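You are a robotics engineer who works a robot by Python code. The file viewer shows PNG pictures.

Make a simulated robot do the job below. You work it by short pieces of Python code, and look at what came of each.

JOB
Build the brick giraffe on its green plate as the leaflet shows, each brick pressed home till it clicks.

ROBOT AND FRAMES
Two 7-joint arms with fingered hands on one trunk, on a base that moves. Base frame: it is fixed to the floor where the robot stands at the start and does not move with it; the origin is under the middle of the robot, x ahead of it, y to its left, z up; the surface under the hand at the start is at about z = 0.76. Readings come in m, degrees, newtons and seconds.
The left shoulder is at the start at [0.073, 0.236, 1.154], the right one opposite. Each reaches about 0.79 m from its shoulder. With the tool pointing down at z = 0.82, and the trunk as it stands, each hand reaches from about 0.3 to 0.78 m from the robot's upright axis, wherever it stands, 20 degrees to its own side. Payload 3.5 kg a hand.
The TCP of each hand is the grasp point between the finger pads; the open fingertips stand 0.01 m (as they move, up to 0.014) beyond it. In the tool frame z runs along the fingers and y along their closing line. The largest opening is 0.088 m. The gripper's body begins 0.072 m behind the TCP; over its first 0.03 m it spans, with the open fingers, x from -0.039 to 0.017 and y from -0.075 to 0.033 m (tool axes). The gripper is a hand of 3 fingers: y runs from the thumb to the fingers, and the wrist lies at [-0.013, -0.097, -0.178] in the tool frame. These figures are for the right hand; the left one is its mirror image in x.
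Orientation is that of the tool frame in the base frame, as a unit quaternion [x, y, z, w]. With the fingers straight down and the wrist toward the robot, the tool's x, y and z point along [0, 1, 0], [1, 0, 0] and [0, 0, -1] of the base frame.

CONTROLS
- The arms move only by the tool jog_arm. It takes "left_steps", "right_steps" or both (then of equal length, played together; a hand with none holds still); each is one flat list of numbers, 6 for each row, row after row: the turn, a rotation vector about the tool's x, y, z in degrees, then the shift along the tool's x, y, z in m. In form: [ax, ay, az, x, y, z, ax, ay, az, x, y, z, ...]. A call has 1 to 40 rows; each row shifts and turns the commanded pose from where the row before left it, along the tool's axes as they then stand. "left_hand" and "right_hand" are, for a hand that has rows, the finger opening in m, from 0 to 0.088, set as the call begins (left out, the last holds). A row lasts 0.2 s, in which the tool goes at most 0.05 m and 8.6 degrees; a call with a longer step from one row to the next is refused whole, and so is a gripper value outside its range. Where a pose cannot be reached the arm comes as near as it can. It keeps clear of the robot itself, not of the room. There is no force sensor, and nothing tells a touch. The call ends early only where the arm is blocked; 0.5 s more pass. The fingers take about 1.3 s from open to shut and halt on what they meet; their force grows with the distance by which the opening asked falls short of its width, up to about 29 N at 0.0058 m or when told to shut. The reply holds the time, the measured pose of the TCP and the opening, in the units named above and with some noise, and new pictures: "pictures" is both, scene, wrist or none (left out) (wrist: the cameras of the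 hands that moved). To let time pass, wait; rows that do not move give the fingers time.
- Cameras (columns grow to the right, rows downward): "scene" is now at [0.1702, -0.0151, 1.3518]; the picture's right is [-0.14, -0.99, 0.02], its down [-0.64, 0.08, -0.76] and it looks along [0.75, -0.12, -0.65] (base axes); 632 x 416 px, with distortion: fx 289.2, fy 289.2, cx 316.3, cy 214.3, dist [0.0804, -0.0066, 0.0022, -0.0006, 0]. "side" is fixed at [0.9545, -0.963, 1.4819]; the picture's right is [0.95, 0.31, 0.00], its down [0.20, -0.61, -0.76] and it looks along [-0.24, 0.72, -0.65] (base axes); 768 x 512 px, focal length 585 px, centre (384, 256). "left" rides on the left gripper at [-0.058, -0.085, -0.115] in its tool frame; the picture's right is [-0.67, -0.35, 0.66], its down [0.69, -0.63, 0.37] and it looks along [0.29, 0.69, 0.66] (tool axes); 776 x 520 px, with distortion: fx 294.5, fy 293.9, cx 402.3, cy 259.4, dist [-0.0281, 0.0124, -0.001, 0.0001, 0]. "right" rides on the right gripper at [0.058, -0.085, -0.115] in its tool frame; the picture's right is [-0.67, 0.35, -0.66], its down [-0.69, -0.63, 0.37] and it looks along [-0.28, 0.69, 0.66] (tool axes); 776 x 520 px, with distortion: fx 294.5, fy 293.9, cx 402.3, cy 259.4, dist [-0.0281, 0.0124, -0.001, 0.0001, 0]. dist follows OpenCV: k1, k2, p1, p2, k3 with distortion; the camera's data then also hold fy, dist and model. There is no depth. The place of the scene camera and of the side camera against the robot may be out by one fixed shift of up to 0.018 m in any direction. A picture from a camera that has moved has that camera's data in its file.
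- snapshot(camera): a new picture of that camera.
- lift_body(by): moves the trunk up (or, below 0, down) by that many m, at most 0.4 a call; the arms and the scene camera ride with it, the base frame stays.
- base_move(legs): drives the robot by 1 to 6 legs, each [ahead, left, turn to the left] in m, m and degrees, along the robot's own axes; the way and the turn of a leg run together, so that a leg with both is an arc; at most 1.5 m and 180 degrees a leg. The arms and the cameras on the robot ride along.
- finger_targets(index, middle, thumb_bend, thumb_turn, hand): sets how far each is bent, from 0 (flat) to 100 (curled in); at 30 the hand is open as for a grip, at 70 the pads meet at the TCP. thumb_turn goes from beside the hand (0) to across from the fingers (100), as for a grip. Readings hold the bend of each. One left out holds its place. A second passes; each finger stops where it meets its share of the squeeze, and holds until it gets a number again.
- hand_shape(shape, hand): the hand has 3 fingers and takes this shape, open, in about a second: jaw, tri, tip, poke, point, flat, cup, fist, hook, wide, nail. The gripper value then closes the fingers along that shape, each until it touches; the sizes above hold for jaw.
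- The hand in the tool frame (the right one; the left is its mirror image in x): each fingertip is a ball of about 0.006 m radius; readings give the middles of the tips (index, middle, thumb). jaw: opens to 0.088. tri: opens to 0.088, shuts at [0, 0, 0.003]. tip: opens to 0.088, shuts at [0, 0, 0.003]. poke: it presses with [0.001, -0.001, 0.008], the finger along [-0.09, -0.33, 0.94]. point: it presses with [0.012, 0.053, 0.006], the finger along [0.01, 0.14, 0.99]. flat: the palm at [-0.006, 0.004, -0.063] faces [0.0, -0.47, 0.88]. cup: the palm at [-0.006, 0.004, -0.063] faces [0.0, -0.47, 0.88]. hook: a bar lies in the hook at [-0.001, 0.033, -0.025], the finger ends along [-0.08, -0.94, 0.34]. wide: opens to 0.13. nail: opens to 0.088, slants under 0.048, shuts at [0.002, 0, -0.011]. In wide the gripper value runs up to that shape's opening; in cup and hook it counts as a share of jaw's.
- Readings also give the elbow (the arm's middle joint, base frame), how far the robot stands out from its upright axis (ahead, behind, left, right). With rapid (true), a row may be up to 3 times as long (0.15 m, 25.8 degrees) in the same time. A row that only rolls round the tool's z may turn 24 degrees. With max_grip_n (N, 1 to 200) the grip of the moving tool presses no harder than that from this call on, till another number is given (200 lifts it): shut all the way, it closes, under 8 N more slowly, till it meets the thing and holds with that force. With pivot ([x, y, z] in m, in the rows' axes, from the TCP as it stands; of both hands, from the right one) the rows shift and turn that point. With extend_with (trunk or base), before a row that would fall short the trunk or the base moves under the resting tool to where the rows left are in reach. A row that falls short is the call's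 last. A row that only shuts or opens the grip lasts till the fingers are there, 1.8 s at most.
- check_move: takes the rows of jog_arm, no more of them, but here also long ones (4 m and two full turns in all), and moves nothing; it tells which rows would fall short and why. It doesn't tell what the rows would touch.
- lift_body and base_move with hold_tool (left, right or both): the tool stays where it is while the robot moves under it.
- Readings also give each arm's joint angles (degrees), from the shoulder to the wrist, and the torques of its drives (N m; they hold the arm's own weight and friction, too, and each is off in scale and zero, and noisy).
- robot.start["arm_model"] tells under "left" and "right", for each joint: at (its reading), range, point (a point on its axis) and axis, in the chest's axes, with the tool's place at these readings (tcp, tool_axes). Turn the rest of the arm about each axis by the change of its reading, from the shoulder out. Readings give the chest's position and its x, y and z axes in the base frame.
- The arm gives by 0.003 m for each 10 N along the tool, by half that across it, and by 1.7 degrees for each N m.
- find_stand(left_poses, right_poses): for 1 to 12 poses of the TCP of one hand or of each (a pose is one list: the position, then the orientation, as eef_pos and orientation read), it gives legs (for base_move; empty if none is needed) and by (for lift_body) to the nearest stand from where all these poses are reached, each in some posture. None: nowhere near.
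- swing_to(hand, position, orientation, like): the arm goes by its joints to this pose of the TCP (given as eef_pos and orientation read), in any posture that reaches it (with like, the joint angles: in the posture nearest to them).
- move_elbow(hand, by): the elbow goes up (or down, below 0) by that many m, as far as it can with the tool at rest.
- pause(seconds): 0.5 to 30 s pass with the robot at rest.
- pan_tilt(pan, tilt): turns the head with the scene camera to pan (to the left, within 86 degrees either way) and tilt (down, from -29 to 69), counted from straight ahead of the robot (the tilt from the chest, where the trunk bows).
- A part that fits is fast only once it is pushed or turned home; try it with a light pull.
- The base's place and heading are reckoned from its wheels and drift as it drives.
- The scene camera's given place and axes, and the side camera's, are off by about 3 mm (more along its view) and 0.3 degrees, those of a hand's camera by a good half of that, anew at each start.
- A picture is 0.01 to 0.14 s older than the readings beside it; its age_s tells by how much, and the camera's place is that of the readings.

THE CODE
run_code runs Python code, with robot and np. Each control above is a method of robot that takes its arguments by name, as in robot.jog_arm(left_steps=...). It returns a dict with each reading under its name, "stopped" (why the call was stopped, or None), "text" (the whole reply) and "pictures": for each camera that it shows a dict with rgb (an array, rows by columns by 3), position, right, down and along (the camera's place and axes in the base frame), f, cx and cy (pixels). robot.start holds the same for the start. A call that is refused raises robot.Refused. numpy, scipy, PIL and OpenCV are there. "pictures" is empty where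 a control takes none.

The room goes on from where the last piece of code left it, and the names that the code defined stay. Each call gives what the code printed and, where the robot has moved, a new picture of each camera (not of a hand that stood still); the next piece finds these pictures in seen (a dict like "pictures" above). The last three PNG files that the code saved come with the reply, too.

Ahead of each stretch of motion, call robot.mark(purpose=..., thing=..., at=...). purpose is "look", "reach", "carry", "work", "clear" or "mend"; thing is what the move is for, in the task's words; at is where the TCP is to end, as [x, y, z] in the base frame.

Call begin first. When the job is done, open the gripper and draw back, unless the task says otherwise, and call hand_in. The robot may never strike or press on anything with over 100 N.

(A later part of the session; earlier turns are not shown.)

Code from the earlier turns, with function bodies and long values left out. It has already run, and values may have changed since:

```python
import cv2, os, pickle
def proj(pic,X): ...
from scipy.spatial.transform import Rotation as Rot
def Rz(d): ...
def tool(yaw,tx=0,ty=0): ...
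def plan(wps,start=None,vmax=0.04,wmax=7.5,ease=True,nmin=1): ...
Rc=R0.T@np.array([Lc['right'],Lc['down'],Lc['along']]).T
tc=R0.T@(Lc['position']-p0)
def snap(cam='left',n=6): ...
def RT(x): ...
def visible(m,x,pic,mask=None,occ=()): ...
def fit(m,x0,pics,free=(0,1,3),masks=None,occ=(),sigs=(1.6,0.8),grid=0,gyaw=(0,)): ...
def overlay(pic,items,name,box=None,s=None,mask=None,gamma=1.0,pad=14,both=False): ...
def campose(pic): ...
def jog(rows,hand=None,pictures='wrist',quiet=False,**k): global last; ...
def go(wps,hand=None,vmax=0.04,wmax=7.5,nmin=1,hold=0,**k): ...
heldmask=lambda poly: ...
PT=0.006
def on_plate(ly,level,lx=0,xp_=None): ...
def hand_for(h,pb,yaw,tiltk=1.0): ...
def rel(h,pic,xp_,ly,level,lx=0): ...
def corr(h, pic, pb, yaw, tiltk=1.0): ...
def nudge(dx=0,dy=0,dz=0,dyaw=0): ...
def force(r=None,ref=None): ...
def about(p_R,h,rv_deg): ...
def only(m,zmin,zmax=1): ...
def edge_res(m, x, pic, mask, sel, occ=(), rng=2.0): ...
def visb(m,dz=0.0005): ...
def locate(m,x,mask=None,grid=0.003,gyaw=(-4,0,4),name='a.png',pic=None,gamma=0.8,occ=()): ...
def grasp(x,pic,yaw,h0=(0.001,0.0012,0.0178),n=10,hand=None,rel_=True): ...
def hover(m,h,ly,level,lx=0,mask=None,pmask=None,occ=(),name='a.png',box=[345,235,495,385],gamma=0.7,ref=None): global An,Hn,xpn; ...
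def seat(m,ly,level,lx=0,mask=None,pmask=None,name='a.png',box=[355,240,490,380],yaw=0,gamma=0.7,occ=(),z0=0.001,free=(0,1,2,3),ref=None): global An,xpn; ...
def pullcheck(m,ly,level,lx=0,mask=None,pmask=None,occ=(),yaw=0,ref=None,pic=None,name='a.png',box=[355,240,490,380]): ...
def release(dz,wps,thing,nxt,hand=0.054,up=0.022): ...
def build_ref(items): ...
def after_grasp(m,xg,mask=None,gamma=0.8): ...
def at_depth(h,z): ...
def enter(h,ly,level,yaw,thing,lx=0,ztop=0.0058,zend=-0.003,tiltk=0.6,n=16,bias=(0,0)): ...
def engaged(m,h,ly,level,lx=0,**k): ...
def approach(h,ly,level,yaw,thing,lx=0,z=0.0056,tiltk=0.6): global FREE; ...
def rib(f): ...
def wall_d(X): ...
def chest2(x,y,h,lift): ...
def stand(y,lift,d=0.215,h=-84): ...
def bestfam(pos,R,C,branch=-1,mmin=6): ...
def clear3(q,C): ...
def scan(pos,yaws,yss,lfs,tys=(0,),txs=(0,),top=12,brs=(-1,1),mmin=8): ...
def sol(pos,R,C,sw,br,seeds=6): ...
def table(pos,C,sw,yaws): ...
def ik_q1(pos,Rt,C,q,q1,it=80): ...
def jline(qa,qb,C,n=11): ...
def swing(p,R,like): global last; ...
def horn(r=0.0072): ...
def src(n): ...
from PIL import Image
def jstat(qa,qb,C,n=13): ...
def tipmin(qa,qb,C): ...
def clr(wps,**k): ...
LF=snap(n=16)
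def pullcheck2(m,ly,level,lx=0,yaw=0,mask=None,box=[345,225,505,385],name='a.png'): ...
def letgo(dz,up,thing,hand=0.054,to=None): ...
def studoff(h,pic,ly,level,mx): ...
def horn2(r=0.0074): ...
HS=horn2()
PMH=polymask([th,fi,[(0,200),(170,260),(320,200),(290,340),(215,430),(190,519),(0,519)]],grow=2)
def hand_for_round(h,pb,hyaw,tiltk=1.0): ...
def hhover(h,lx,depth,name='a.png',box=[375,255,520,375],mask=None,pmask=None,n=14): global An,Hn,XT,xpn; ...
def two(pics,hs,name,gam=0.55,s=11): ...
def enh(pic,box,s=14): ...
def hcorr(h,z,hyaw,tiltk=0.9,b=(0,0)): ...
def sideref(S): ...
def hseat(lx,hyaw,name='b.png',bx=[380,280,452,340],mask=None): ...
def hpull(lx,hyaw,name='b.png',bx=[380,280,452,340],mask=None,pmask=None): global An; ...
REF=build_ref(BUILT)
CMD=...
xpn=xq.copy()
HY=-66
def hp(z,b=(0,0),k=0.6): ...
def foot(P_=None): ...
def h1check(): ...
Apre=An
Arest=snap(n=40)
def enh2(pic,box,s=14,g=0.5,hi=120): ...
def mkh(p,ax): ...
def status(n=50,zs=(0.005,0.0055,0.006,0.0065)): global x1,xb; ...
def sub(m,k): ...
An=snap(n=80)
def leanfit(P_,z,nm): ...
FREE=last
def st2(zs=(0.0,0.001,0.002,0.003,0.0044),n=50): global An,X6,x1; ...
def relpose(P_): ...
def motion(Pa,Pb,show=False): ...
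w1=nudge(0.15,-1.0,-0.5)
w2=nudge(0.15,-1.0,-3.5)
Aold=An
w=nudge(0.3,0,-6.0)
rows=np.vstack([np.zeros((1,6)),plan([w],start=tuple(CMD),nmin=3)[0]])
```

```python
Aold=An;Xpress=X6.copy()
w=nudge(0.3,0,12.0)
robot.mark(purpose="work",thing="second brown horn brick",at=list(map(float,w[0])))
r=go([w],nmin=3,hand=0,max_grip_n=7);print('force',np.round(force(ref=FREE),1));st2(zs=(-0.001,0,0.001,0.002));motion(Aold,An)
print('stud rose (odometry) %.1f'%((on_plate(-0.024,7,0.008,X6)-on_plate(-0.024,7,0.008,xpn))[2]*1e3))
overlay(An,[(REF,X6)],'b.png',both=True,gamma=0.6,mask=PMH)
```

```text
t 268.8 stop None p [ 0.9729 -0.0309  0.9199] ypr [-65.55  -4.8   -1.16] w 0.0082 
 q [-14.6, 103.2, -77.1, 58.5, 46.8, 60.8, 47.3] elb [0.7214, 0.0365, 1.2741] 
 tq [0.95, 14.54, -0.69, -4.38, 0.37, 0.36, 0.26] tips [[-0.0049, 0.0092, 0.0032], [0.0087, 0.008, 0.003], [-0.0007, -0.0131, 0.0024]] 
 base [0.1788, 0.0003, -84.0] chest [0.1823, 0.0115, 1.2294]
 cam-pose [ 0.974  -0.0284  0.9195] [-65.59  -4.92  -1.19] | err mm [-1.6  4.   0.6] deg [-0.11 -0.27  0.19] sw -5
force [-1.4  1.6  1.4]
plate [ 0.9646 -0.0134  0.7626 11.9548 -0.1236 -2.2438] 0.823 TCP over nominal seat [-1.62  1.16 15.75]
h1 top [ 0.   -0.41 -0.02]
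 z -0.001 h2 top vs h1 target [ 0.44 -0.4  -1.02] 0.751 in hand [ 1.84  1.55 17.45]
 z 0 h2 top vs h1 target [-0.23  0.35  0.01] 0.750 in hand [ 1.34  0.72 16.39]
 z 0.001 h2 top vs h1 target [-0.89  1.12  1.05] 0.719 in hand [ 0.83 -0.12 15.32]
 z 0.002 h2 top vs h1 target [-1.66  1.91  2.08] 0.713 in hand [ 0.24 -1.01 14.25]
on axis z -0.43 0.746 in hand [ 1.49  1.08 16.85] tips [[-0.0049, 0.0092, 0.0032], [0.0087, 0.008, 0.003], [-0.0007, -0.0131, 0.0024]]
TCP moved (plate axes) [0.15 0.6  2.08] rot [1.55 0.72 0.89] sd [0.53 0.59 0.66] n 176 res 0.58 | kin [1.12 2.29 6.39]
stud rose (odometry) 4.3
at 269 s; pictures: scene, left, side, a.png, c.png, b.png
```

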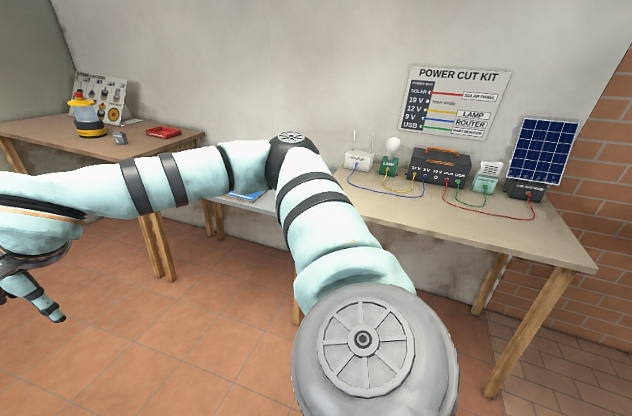

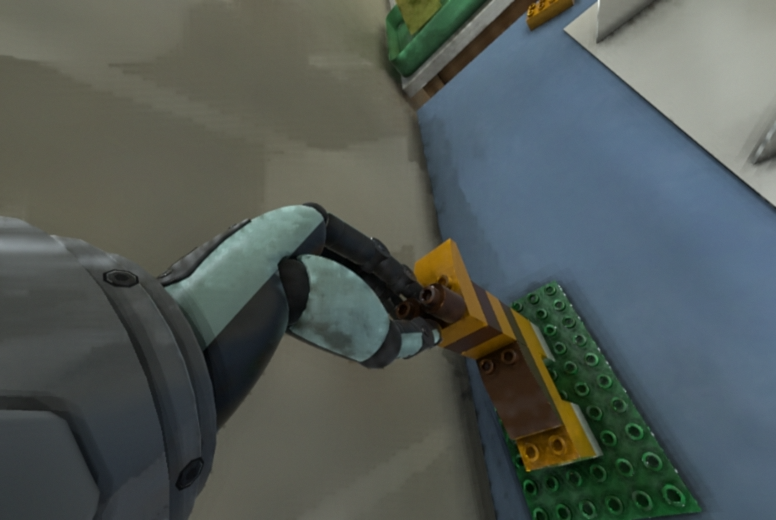

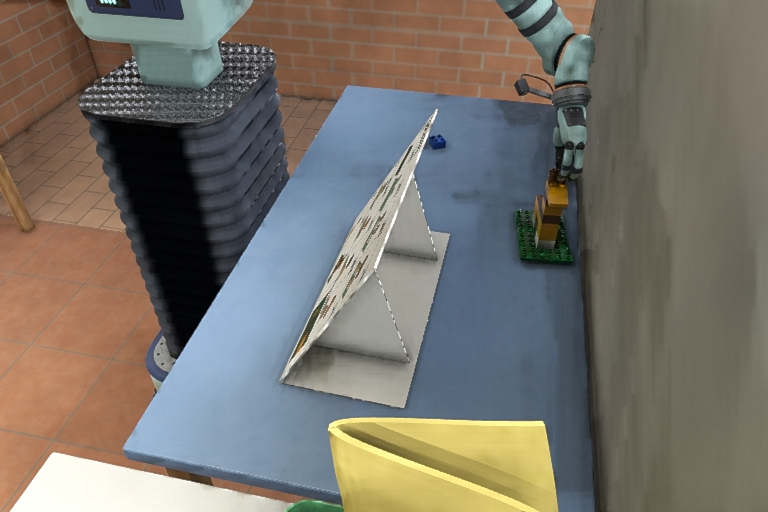

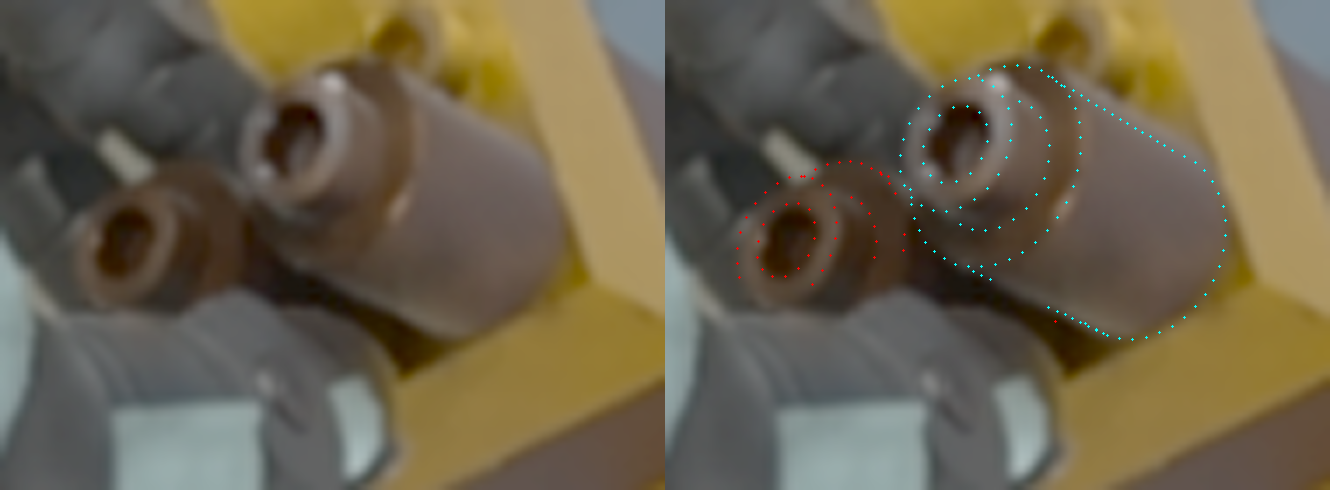

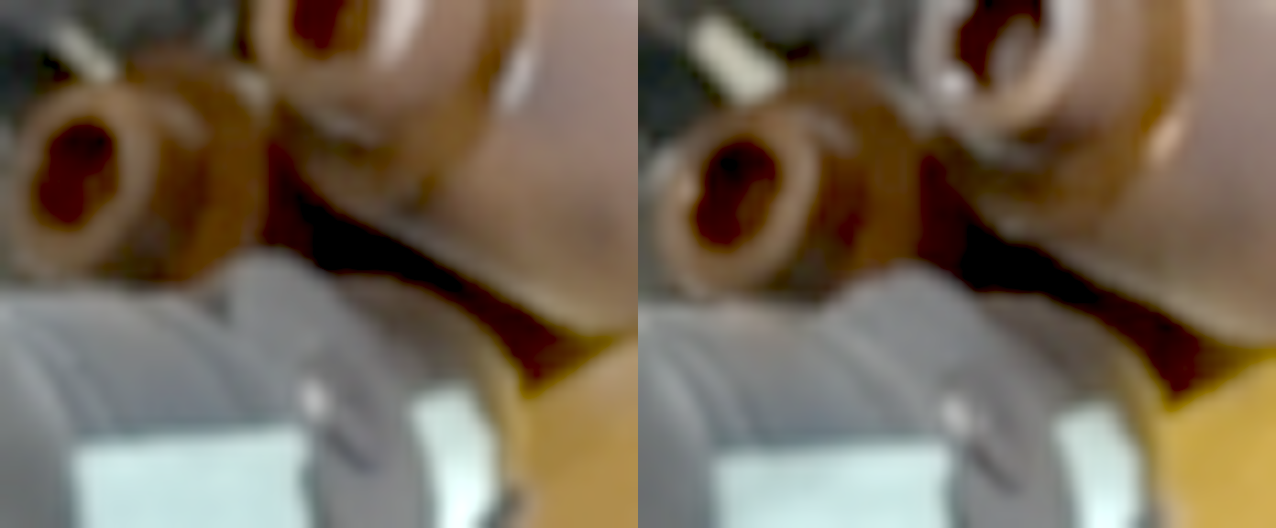

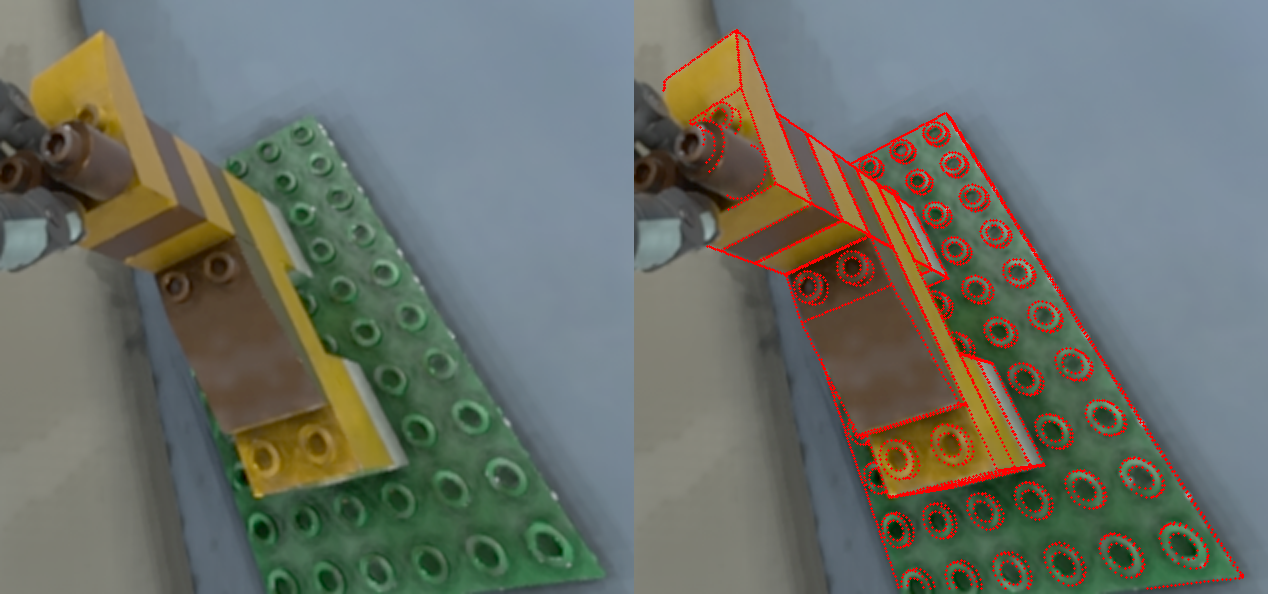

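```python
Aold=An
w=nudge(0,-0.8,-5.2)
robot.mark(purpose="work",thing="second brown horn brick",at=list(map(float,w[0])))
r=go([w],nmin=2);print('force',np.round(force(ref=FREE),1));xpn=np.r_[X6[:2],0.7585,X6[3],0,0];st2(zs=(0,))
```

```text
t 269.6 stop None p [ 0.9728 -0.0314  0.9142] ypr [-65.55  -4.8   -1.16] w 0.0087 
 q [-14.2, 102.4, -76.9, 57.8, 46.4, 60.3, 47.6] elb [0.7223, 0.0346, 1.2654] 
 tq [0.59, 13.26, -0.53, -3.5, 0.16, 0.18, 0.21] tips [[-0.0049, 0.0089, 0.0041], [0.0087, 0.008, 0.003], [-0.0007, -0.0131, 0.0024]] 
 base [0.1788, 0.0003, -84.0] chest [0.1821, 0.0117, 1.2295]
 cam-pose [ 0.9731 -0.0302  0.9153] [-65.44  -4.9   -1.11] | err mm [-2.7  3.   1.5] deg [-0.06 -0.33  0.35] sw -4
force [-0.6  1.7  3.5]
plate [ 0.9634 -0.0095  0.759  10.7227 -0.2467 -0.0866] 0.824 TCP over nominal seat [-1.62  1.64 15.77]
h1 top [ 0.22 -0.22 -0.  ]
 z 0 h2 top vs h1 target [-0.23  0.16  0.  ] 0.761 in hand [ 1.54  0.67 16.45]
on axis z -0.23 0.736 in hand [ 1.73  0.86 16.7 ] tips [[-0.0049, 0.0089, 0.0041], [0.0087, 0.008, 0.003], [-0.0007, -0.0131, 0.0024]]
at 270 s; pictures: scene, left, side, a.png, c.png
```

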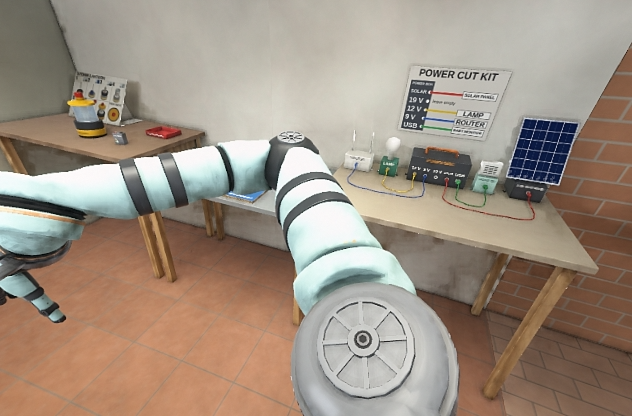

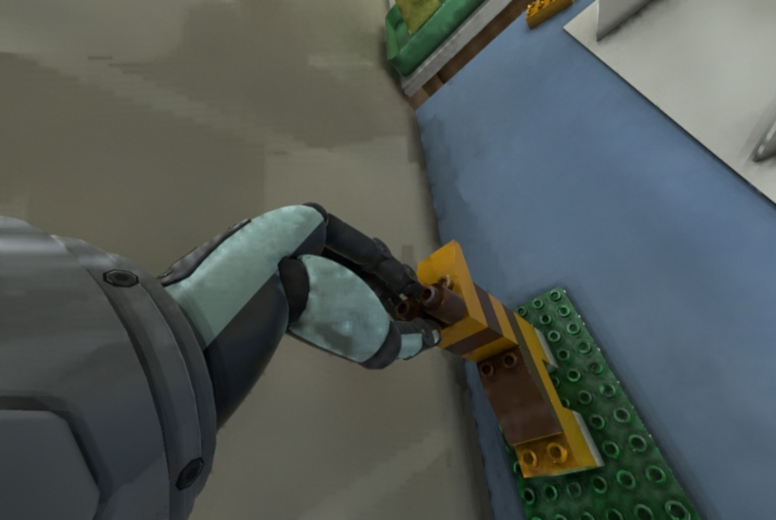

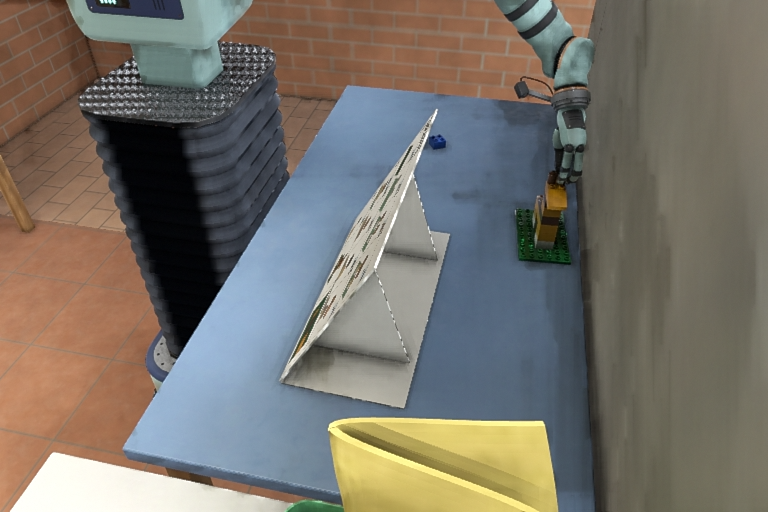

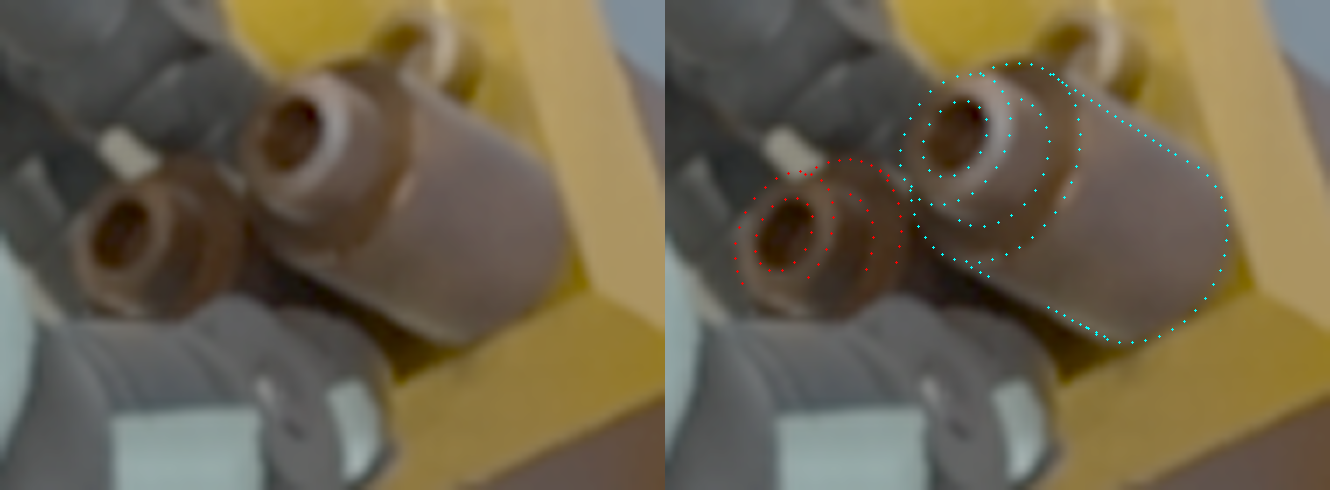

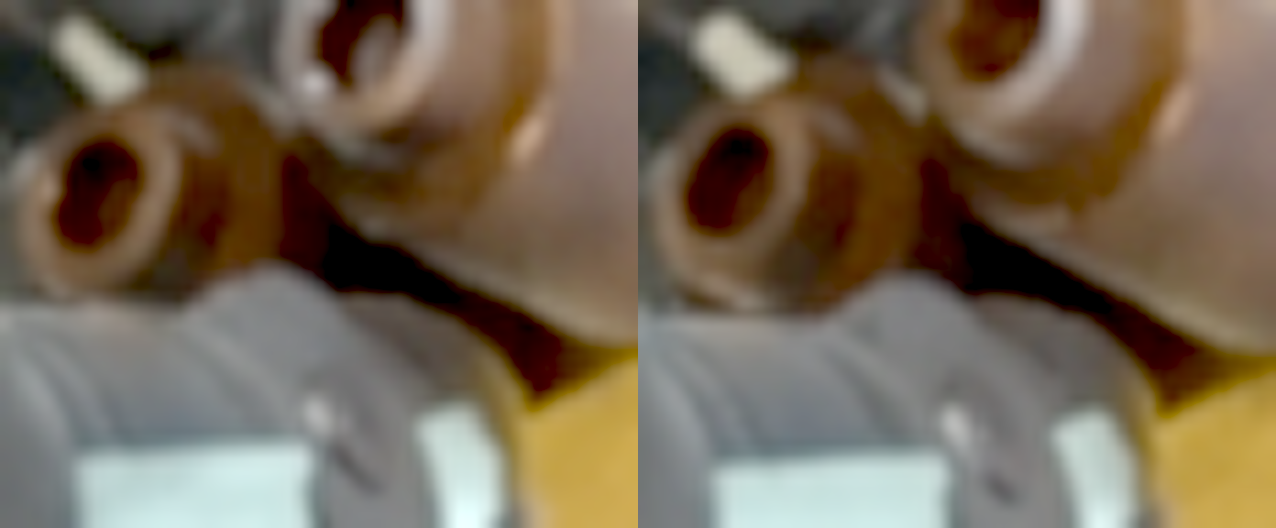

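```python
xpn=np.r_[X6[:4],0,0];xp=xpn.copy()
up=(CMD[0]+[0,0,0.04],CMD[1])
for pe,ye in (((0.86,0.0,1.0),-66),((0.86,0.03,1.0),-60),((0.86,0.05,1.0),-56),((0.87,0.04,0.99),-50),((0.85,0.08,1.0),-50)):
    pe=np.array(pe);R=tool(ye);Q=dict(An);Q['position']=pe+R@tc;M=R@Rc;Q['right'],Q['down'],Q['along']=M.T
    R_,t_=RT(xpn);uv=proj(Q,REF.P@R_.T+t_);hp_=proj(Q,on_plate(-0.024,8,0.008,xpn))
    print(pe,ye,np.round(uv.min(0)),np.round(uv.max(0)),'horn',np.round(hp_));clr([up,(pe,R)])
```

```text
[0.86 0.   1.  ] -66 [377. 286.] [532. 456.] horn [372. 335.]
clear [0.163 0.112 0.021] margin 16 end q [-18. 131. -88. 100.  61.  65.  25.] 6
[0.86 0.03 1.  ] -60 [382. 252.] [521. 414.] horn [377. 294.]
clear [0.163 0.125 0.021] margin 17 end q [-20. 130. -91. 101.  64.  68.  24.] 6
[0.86 0.05 1.  ] -56 [388. 229.] [518. 389.] horn [383. 268.]
clear [0.163 0.134 0.021] margin 18 end q [-20. 129. -94. 101.  66.  70.  24.] 7
[0.87 0.04 0.99] -50 [394. 220.] [522. 386.] horn [389. 260.]
clear [0.163 0.121 0.021] margin 19 end q [-20. 128. -91. 102.  73.  63.  29.] 6
[0.85 0.08 1.  ] -50 [393. 199.] [509. 354.] horn [389. 232.]
clear [0.163 0.135 0.021] margin 19 end q [-22. 128. -98. 104.  70.  73.  22.] 7
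at 270 s; pictures: none, as the robot has not moved
```

```python
w1=nudge(0,0,1.8);w2=nudge(0,0.5,45)
robot.mark(purpose="clear",thing="second brown horn brick",at=list(map(float,w2[0])))
rows=np.vstack([plan([w1],start=tuple(CMD))[0],np.zeros((3,6)),plan([w2],start=w1,vmax=0.018)[0]]);print(np.round(rows,4))
r=jog(rows,hand=0.021)
An=snap(n=30)
X7,sc=fit(REF,xpn,An,masks=PMH,free=(0,1,3),grid=0.008,sigs=(1.8,1.0));X7,sc=fit(REF,X7,An,masks=PMH,free=range(6),sigs=(1.0,0.7));print(X7,sc)
R_,t_=RT(X7);e=Rot.from_matrix(R_@Rz(HY-X7[3])).as_euler('ZYX',degrees=True);its=[]
for lx in (-0.008,0.008):
    x0=np.r_[on_plate(-0.024,7,lx,X7)-[0,0,0.0006],e];b,s2=fit(HS,x0,An,masks=PMH,free=(2,),occ=its,sigs=(1.0,0.6));print(lx,'z %.2f'%((b[2]-x0[2])*1e3),'%.3f'%s2);its.append((HS,x0))
overlay(An,its,'a.png',both=True,gamma=0.55,mask=PMH,pad=25)
```

```text
[[ 0.      0.      0.     -0.      0.0001 -0.0018]
 [ 0.      0.      0.      0.      0.      0.    ]
 [ 0.      0.      0.      0.      0.      0.    ]
 [ 0.      0.      0.      0.      0.      0.    ]
 [ 0.      0.      0.     -0.0002  0.0006 -0.0082]
 [ 0.      0.      0.     -0.0003  0.0011 -0.0149]
 [ 0.      0.      0.     -0.0003  0.0011 -0.0149]
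 [ 0.      0.      0.     -0.0001  0.0004 -0.0052]]
t 271.5 stop None p [ 0.9741 -0.0297  0.9592] ypr [-65.55  -4.8   -1.16] w 0.0195 
 q [-16.7, 109.2, -77.9, 62.2, 47.5, 64.0, 47.7] elb [0.7164, 0.026, 1.3006] 
 tq [0.96, 13.69, -1.24, -4.3, 0.26, 0.29, 0.23] tips [[-0.0049, 0.0177, 0.004], [0.0104, 0.0158, 0.0037], [-0.0003, -0.0184, 0.0029]] 
 base [0.1787, 0.0003, -84.0] chest [0.1825, 0.0114, 1.2295]
 cam-pose [ 0.9743 -0.0299  0.9584] [-65.54  -4.8   -1.27] | err mm [-1.4  2.8 -0.4] deg [-0.03 -0.15  0.24] sw -8
[ 0.9636 -0.0099  0.7591 10.594  -0.0568 -0.094 ] 0.8043943082769431
-0.008 z 0.01 0.641
0.008 z -0.32 0.765
at 272 s; pictures: scene, left, side, a.png
```

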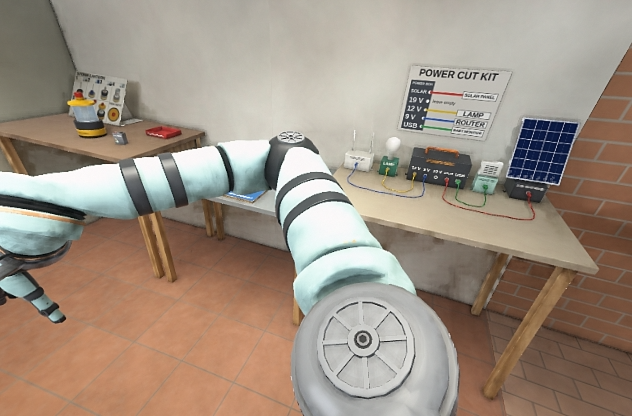

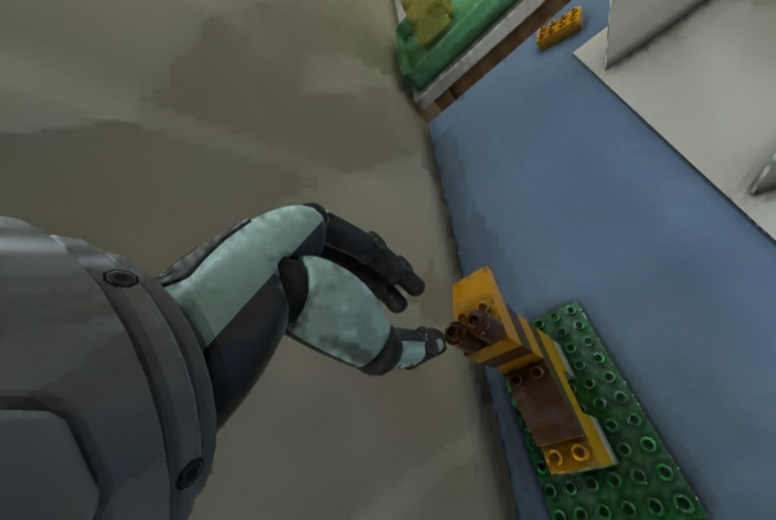

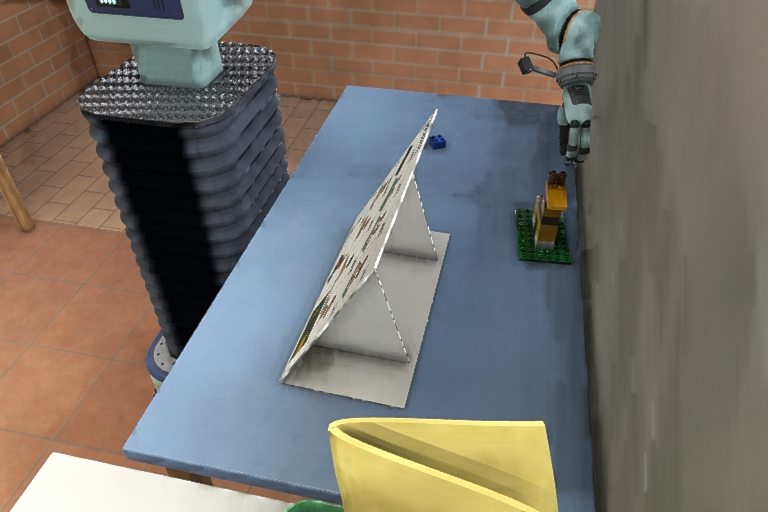

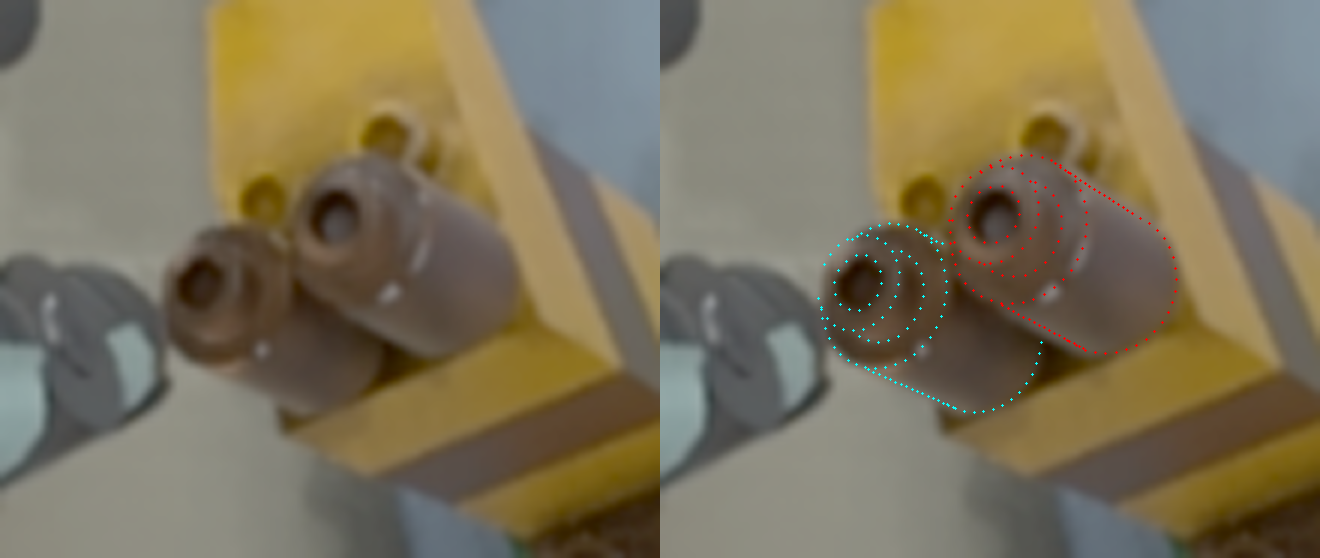

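```python
pe=np.array([0.865,0.06,1.01]);w=(pe,tool(-56))
c,pp=clr([w],vmax=0.035)
robot.mark(purpose="clear",thing="brick giraffe",at=list(map(float,pe)))
r=go([w],vmax=0.035,hand=0.088,max_grip_n=200)
An=snap(n=30);Image.fromarray(enh(An,[340,190,580,420],4)).save('a.png')
S=snap('side',n=30);Image.fromarray(enh(S,[495,155,595,275],8)).save('b.png')
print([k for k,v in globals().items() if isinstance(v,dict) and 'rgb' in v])
import os;print(sorted(os.listdir('.')))
```

```text
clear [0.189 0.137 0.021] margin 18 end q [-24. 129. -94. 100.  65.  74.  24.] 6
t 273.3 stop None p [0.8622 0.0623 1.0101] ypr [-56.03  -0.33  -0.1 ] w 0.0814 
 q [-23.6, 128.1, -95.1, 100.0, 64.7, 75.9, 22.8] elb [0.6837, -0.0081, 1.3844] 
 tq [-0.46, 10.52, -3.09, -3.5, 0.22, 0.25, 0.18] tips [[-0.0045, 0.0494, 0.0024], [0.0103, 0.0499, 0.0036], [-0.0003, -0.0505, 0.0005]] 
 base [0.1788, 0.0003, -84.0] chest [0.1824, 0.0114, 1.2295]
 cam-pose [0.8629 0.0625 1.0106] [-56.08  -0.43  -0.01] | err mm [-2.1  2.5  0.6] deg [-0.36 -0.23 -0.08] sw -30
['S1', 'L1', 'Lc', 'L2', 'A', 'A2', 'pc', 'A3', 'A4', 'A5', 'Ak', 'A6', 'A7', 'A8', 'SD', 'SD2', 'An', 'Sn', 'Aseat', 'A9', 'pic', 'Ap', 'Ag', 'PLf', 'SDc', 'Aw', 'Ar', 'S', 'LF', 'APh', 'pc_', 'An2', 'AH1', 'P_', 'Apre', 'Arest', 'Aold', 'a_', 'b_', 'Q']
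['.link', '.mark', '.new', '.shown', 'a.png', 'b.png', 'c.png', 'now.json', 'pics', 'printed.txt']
at 287 s; pictures: scene, left, side, a.png, b.png
```

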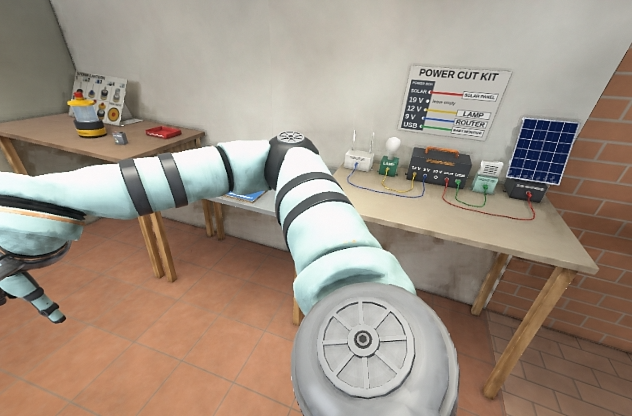

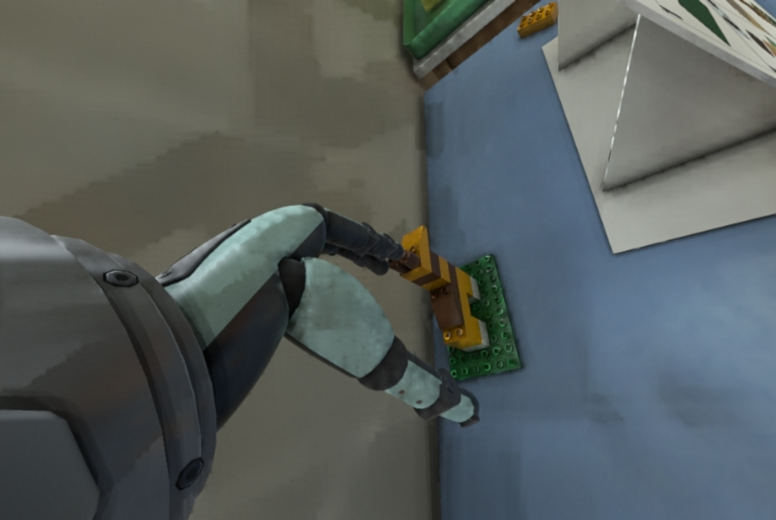

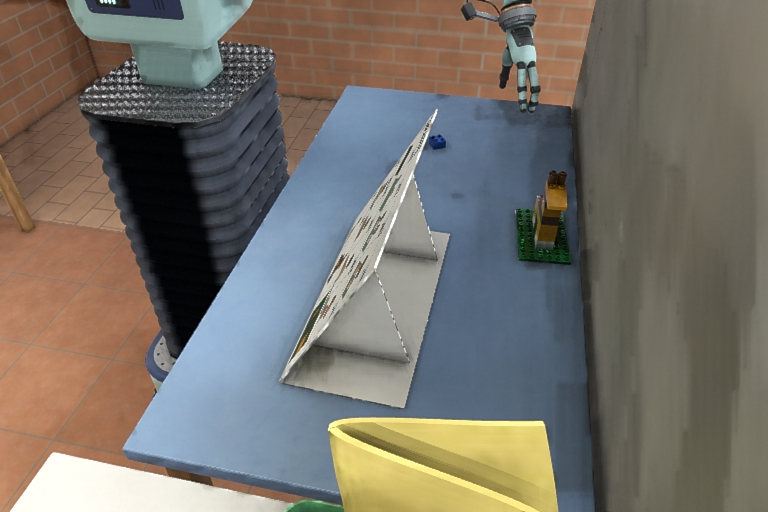

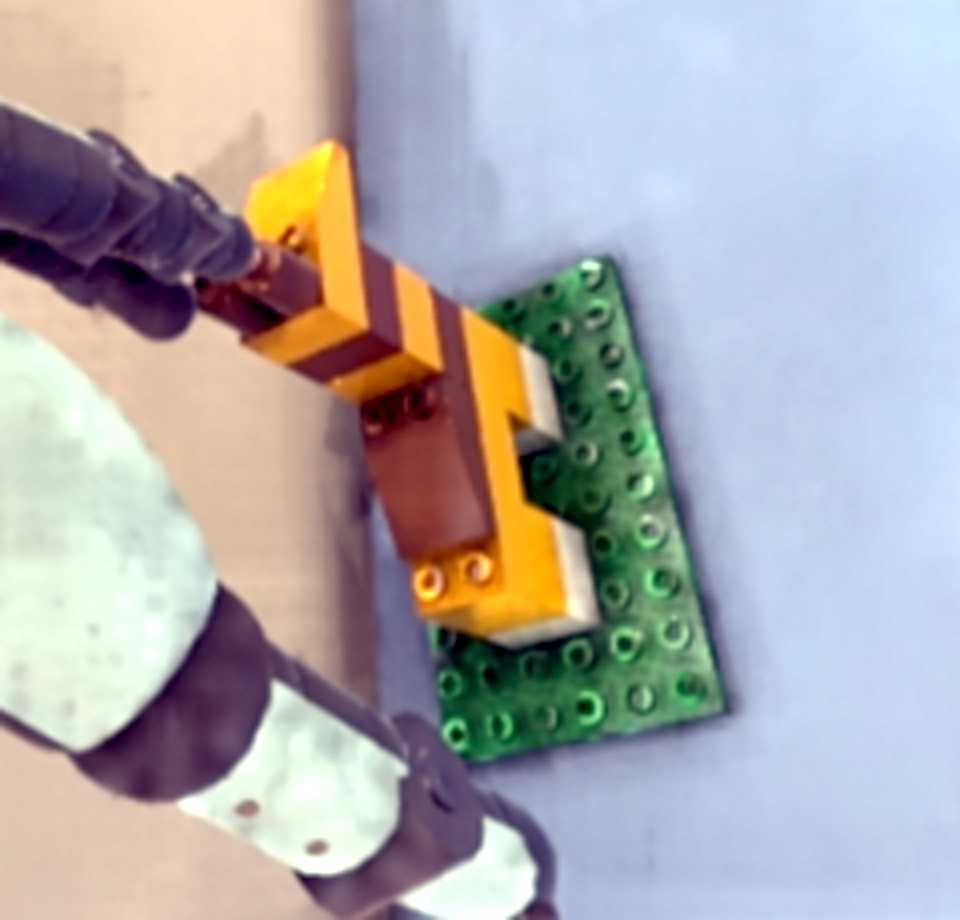

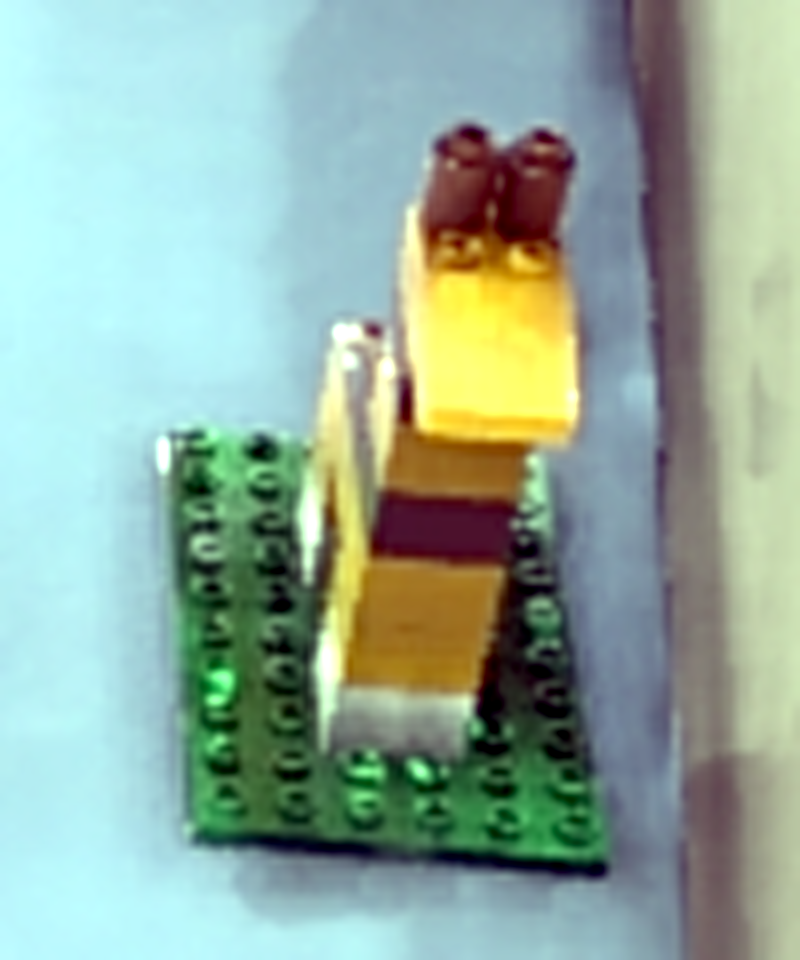

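```python
for k in ('S1','L1','Lc','L2','PLf','LF'):
    v=globals()[k];print(k,v['rgb'].shape,np.round(v['position'],2),np.round(v['along'],2))
Image.fromarray(np.vstack([np.hstack([cv2.resize(globals()[k]['rgb'],(620,416)) for k in ks]) for ks in (('S1','L1'),('Lc','L2'))])).save('a.png')
S=snap('side',n=6);S0=robot.start['pictures']['side']['rgb']
Image.fromarray(np.hstack([S0,S['rgb']])).save('b.png')
print(robot.snapshot(camera='left')['text'][:900])
```

```text
S1 (416, 632, 3) [ 0.1  -0.1   1.37] [ 0.22 -0.81 -0.54]
L1 (520, 776, 3) [ 0.29 -0.5   1.15] [ 0.37 -0.65 -0.66]
Lc (520, 776, 3) [0.41 0.13 1.15] [ 0.69  0.29 -0.66]
L2 (520, 776, 3) [ 0.46 -0.52  0.99] [ 0.47 -0.59 -0.66]
PLf (520, 776, 3) [0.41 0.13 1.15] [ 0.69  0.29 -0.66]
LF (520, 776, 3) [0.43 0.07 0.92] [ 0.5  -0.56 -0.66]
taken
at 291 s; pictures: a.png, b.png
```

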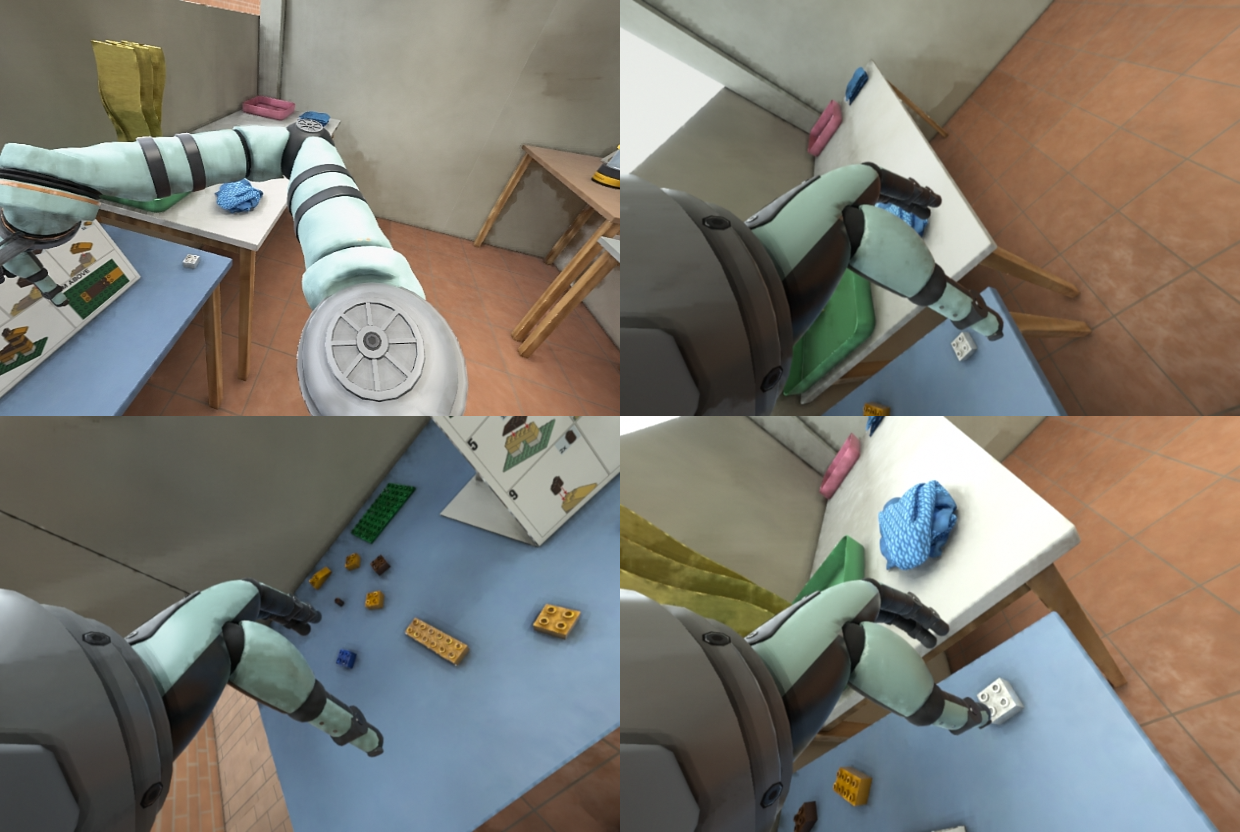

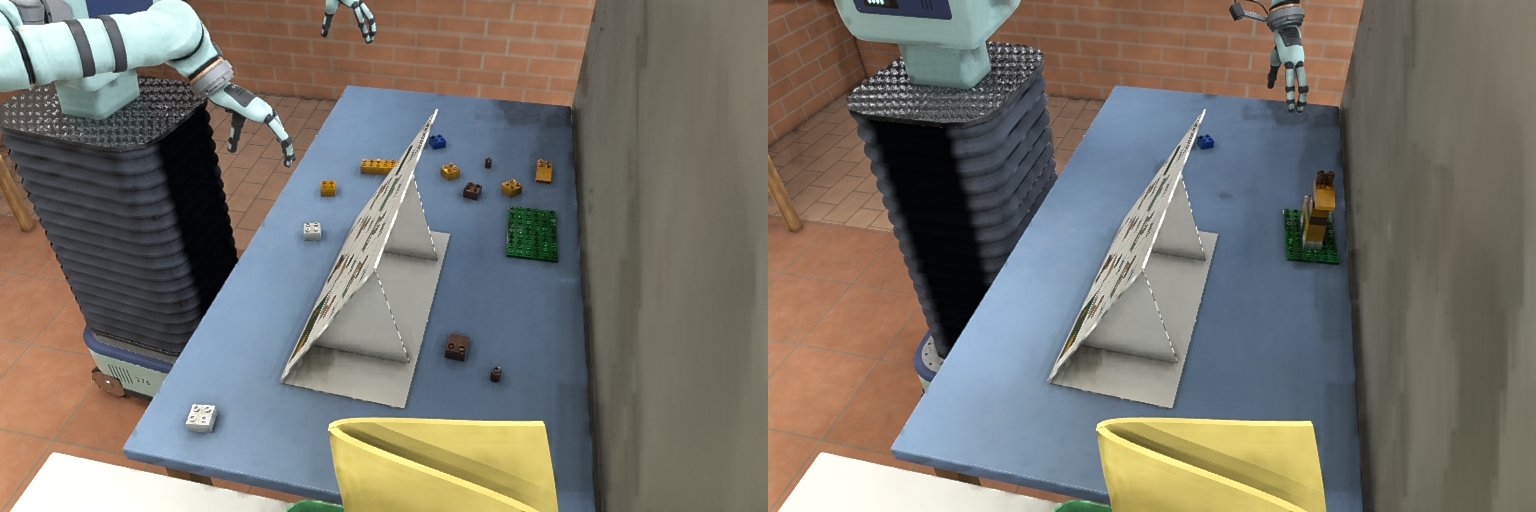

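```python
P0=robot.start['pictures']
Image.fromarray(cv2.resize(P0['scene']['rgb'],None,fx=2.2,fy=2.2,interpolation=cv2.INTER_CUBIC)).save('a.png')
Image.fromarray(cv2.resize(LF['rgb'],None,fx=1.8,fy=1.8,interpolation=cv2.INTER_CUBIC)).save('b.png')
xs,sc=fit(REF,xpn+[0,0.013,0,0,0,0],S,free=(0,1,3),grid=0.004,sigs=(1.2,0.7));print('side now',xs,sc)
PLm=sub(REF,REF.P[:,2]<PT+0.0001)
x0_,sc=fit(PLm,xs+[-0.022,0,0,-7,0,0],P0['side'],free=(0,1,3),grid=0.008,gyaw=(-4,0,4),sigs=(1.2,0.7));print('side start',x0_,sc,'shift mm',np.round((xs-x0_)[:2]*1e3,1),'turn',round(xs[3]-x0_[3],1))
for P_ in (An,snap(n=4)):
    print(fit(REF,xpn,P_,free=(0,1,3),grid=0.004,sigs=(1.2,0.7)))
```

```text
side now [ 0.9655  0.0025  0.759  10.7378  0.      0.    ] 0.7749197293499597
side start [0.947  0.003  0.759  7.2487 0.     0.    ] 0.9591993529932077 shift mm [18.6 -0.5] turn 3.5
(array([ 0.965 , -0.0097,  0.759 , 10.5953,  0.    ,  0.    ]), np.float64(0.7263018986238686))
(array([ 0.9649, -0.0097,  0.759 , 10.5884,  0.    ,  0.    ]), np.float64(0.7223932822674958))
at 293 s; pictures: a.png, b.png
```

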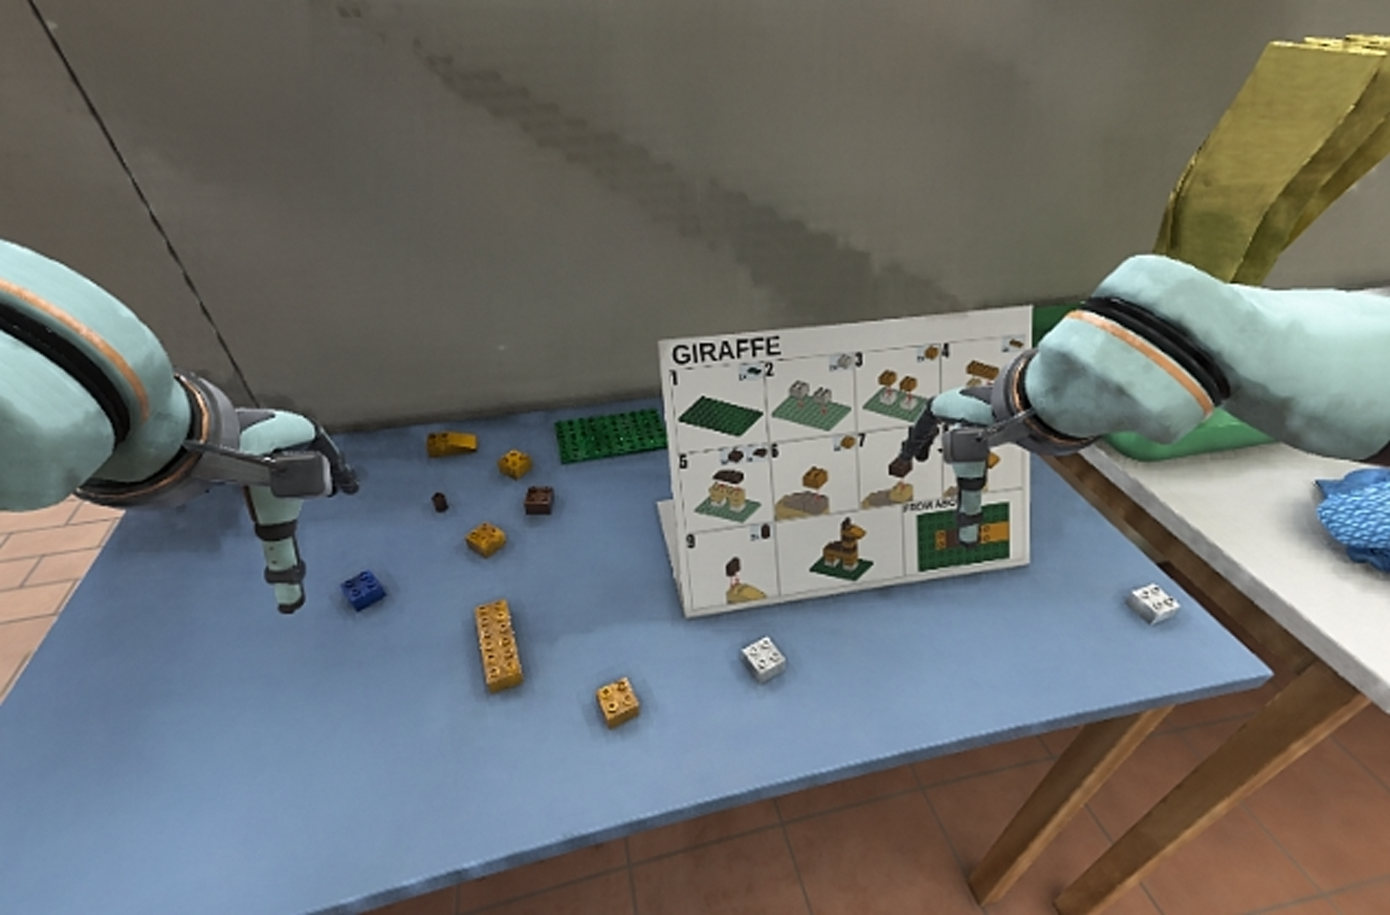

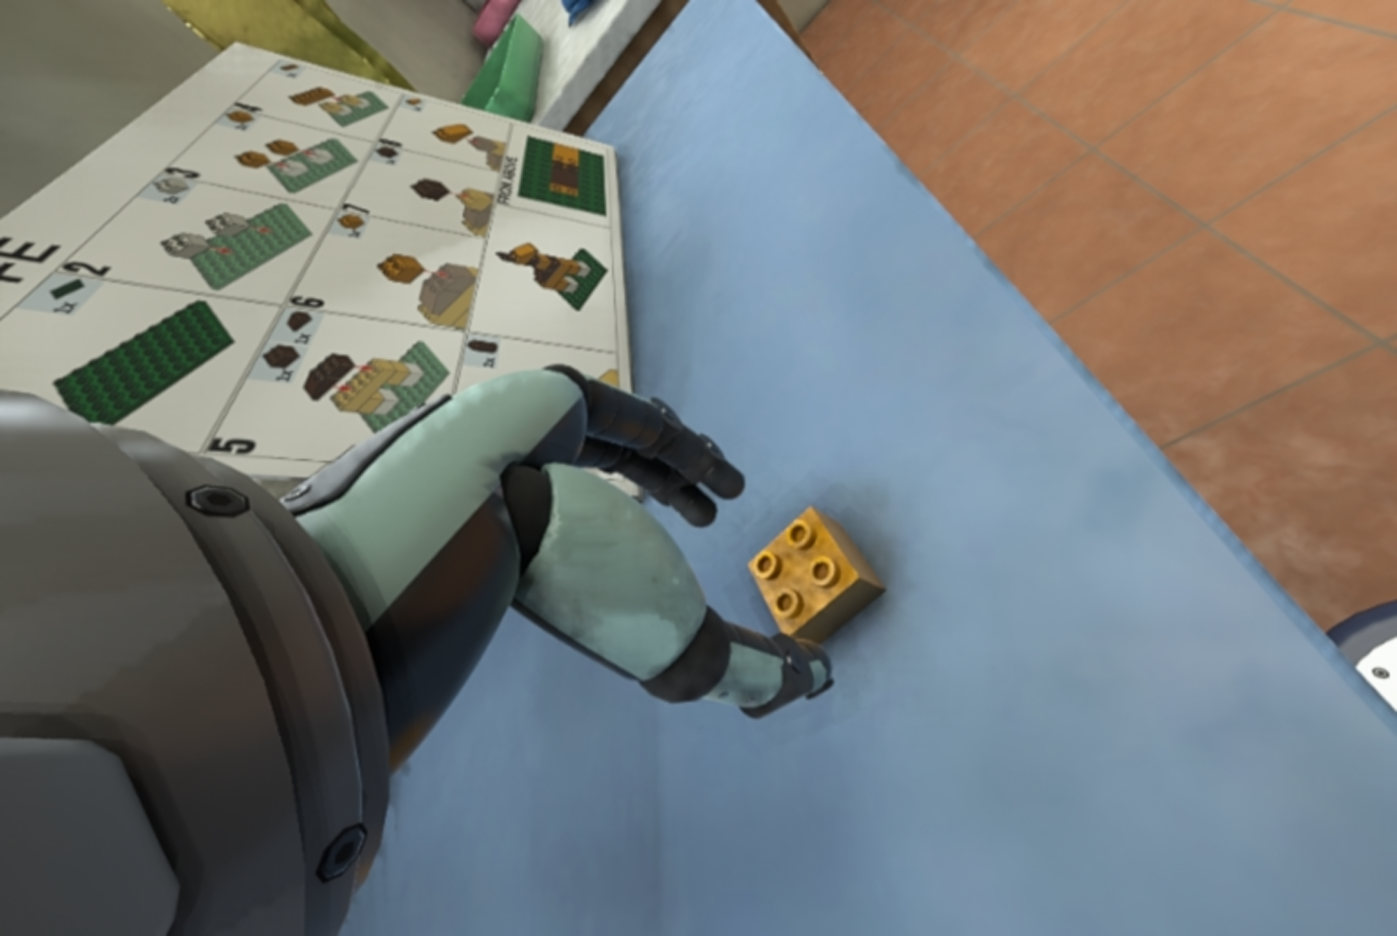

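Request:
hand_in()

```text
Handed in.
```

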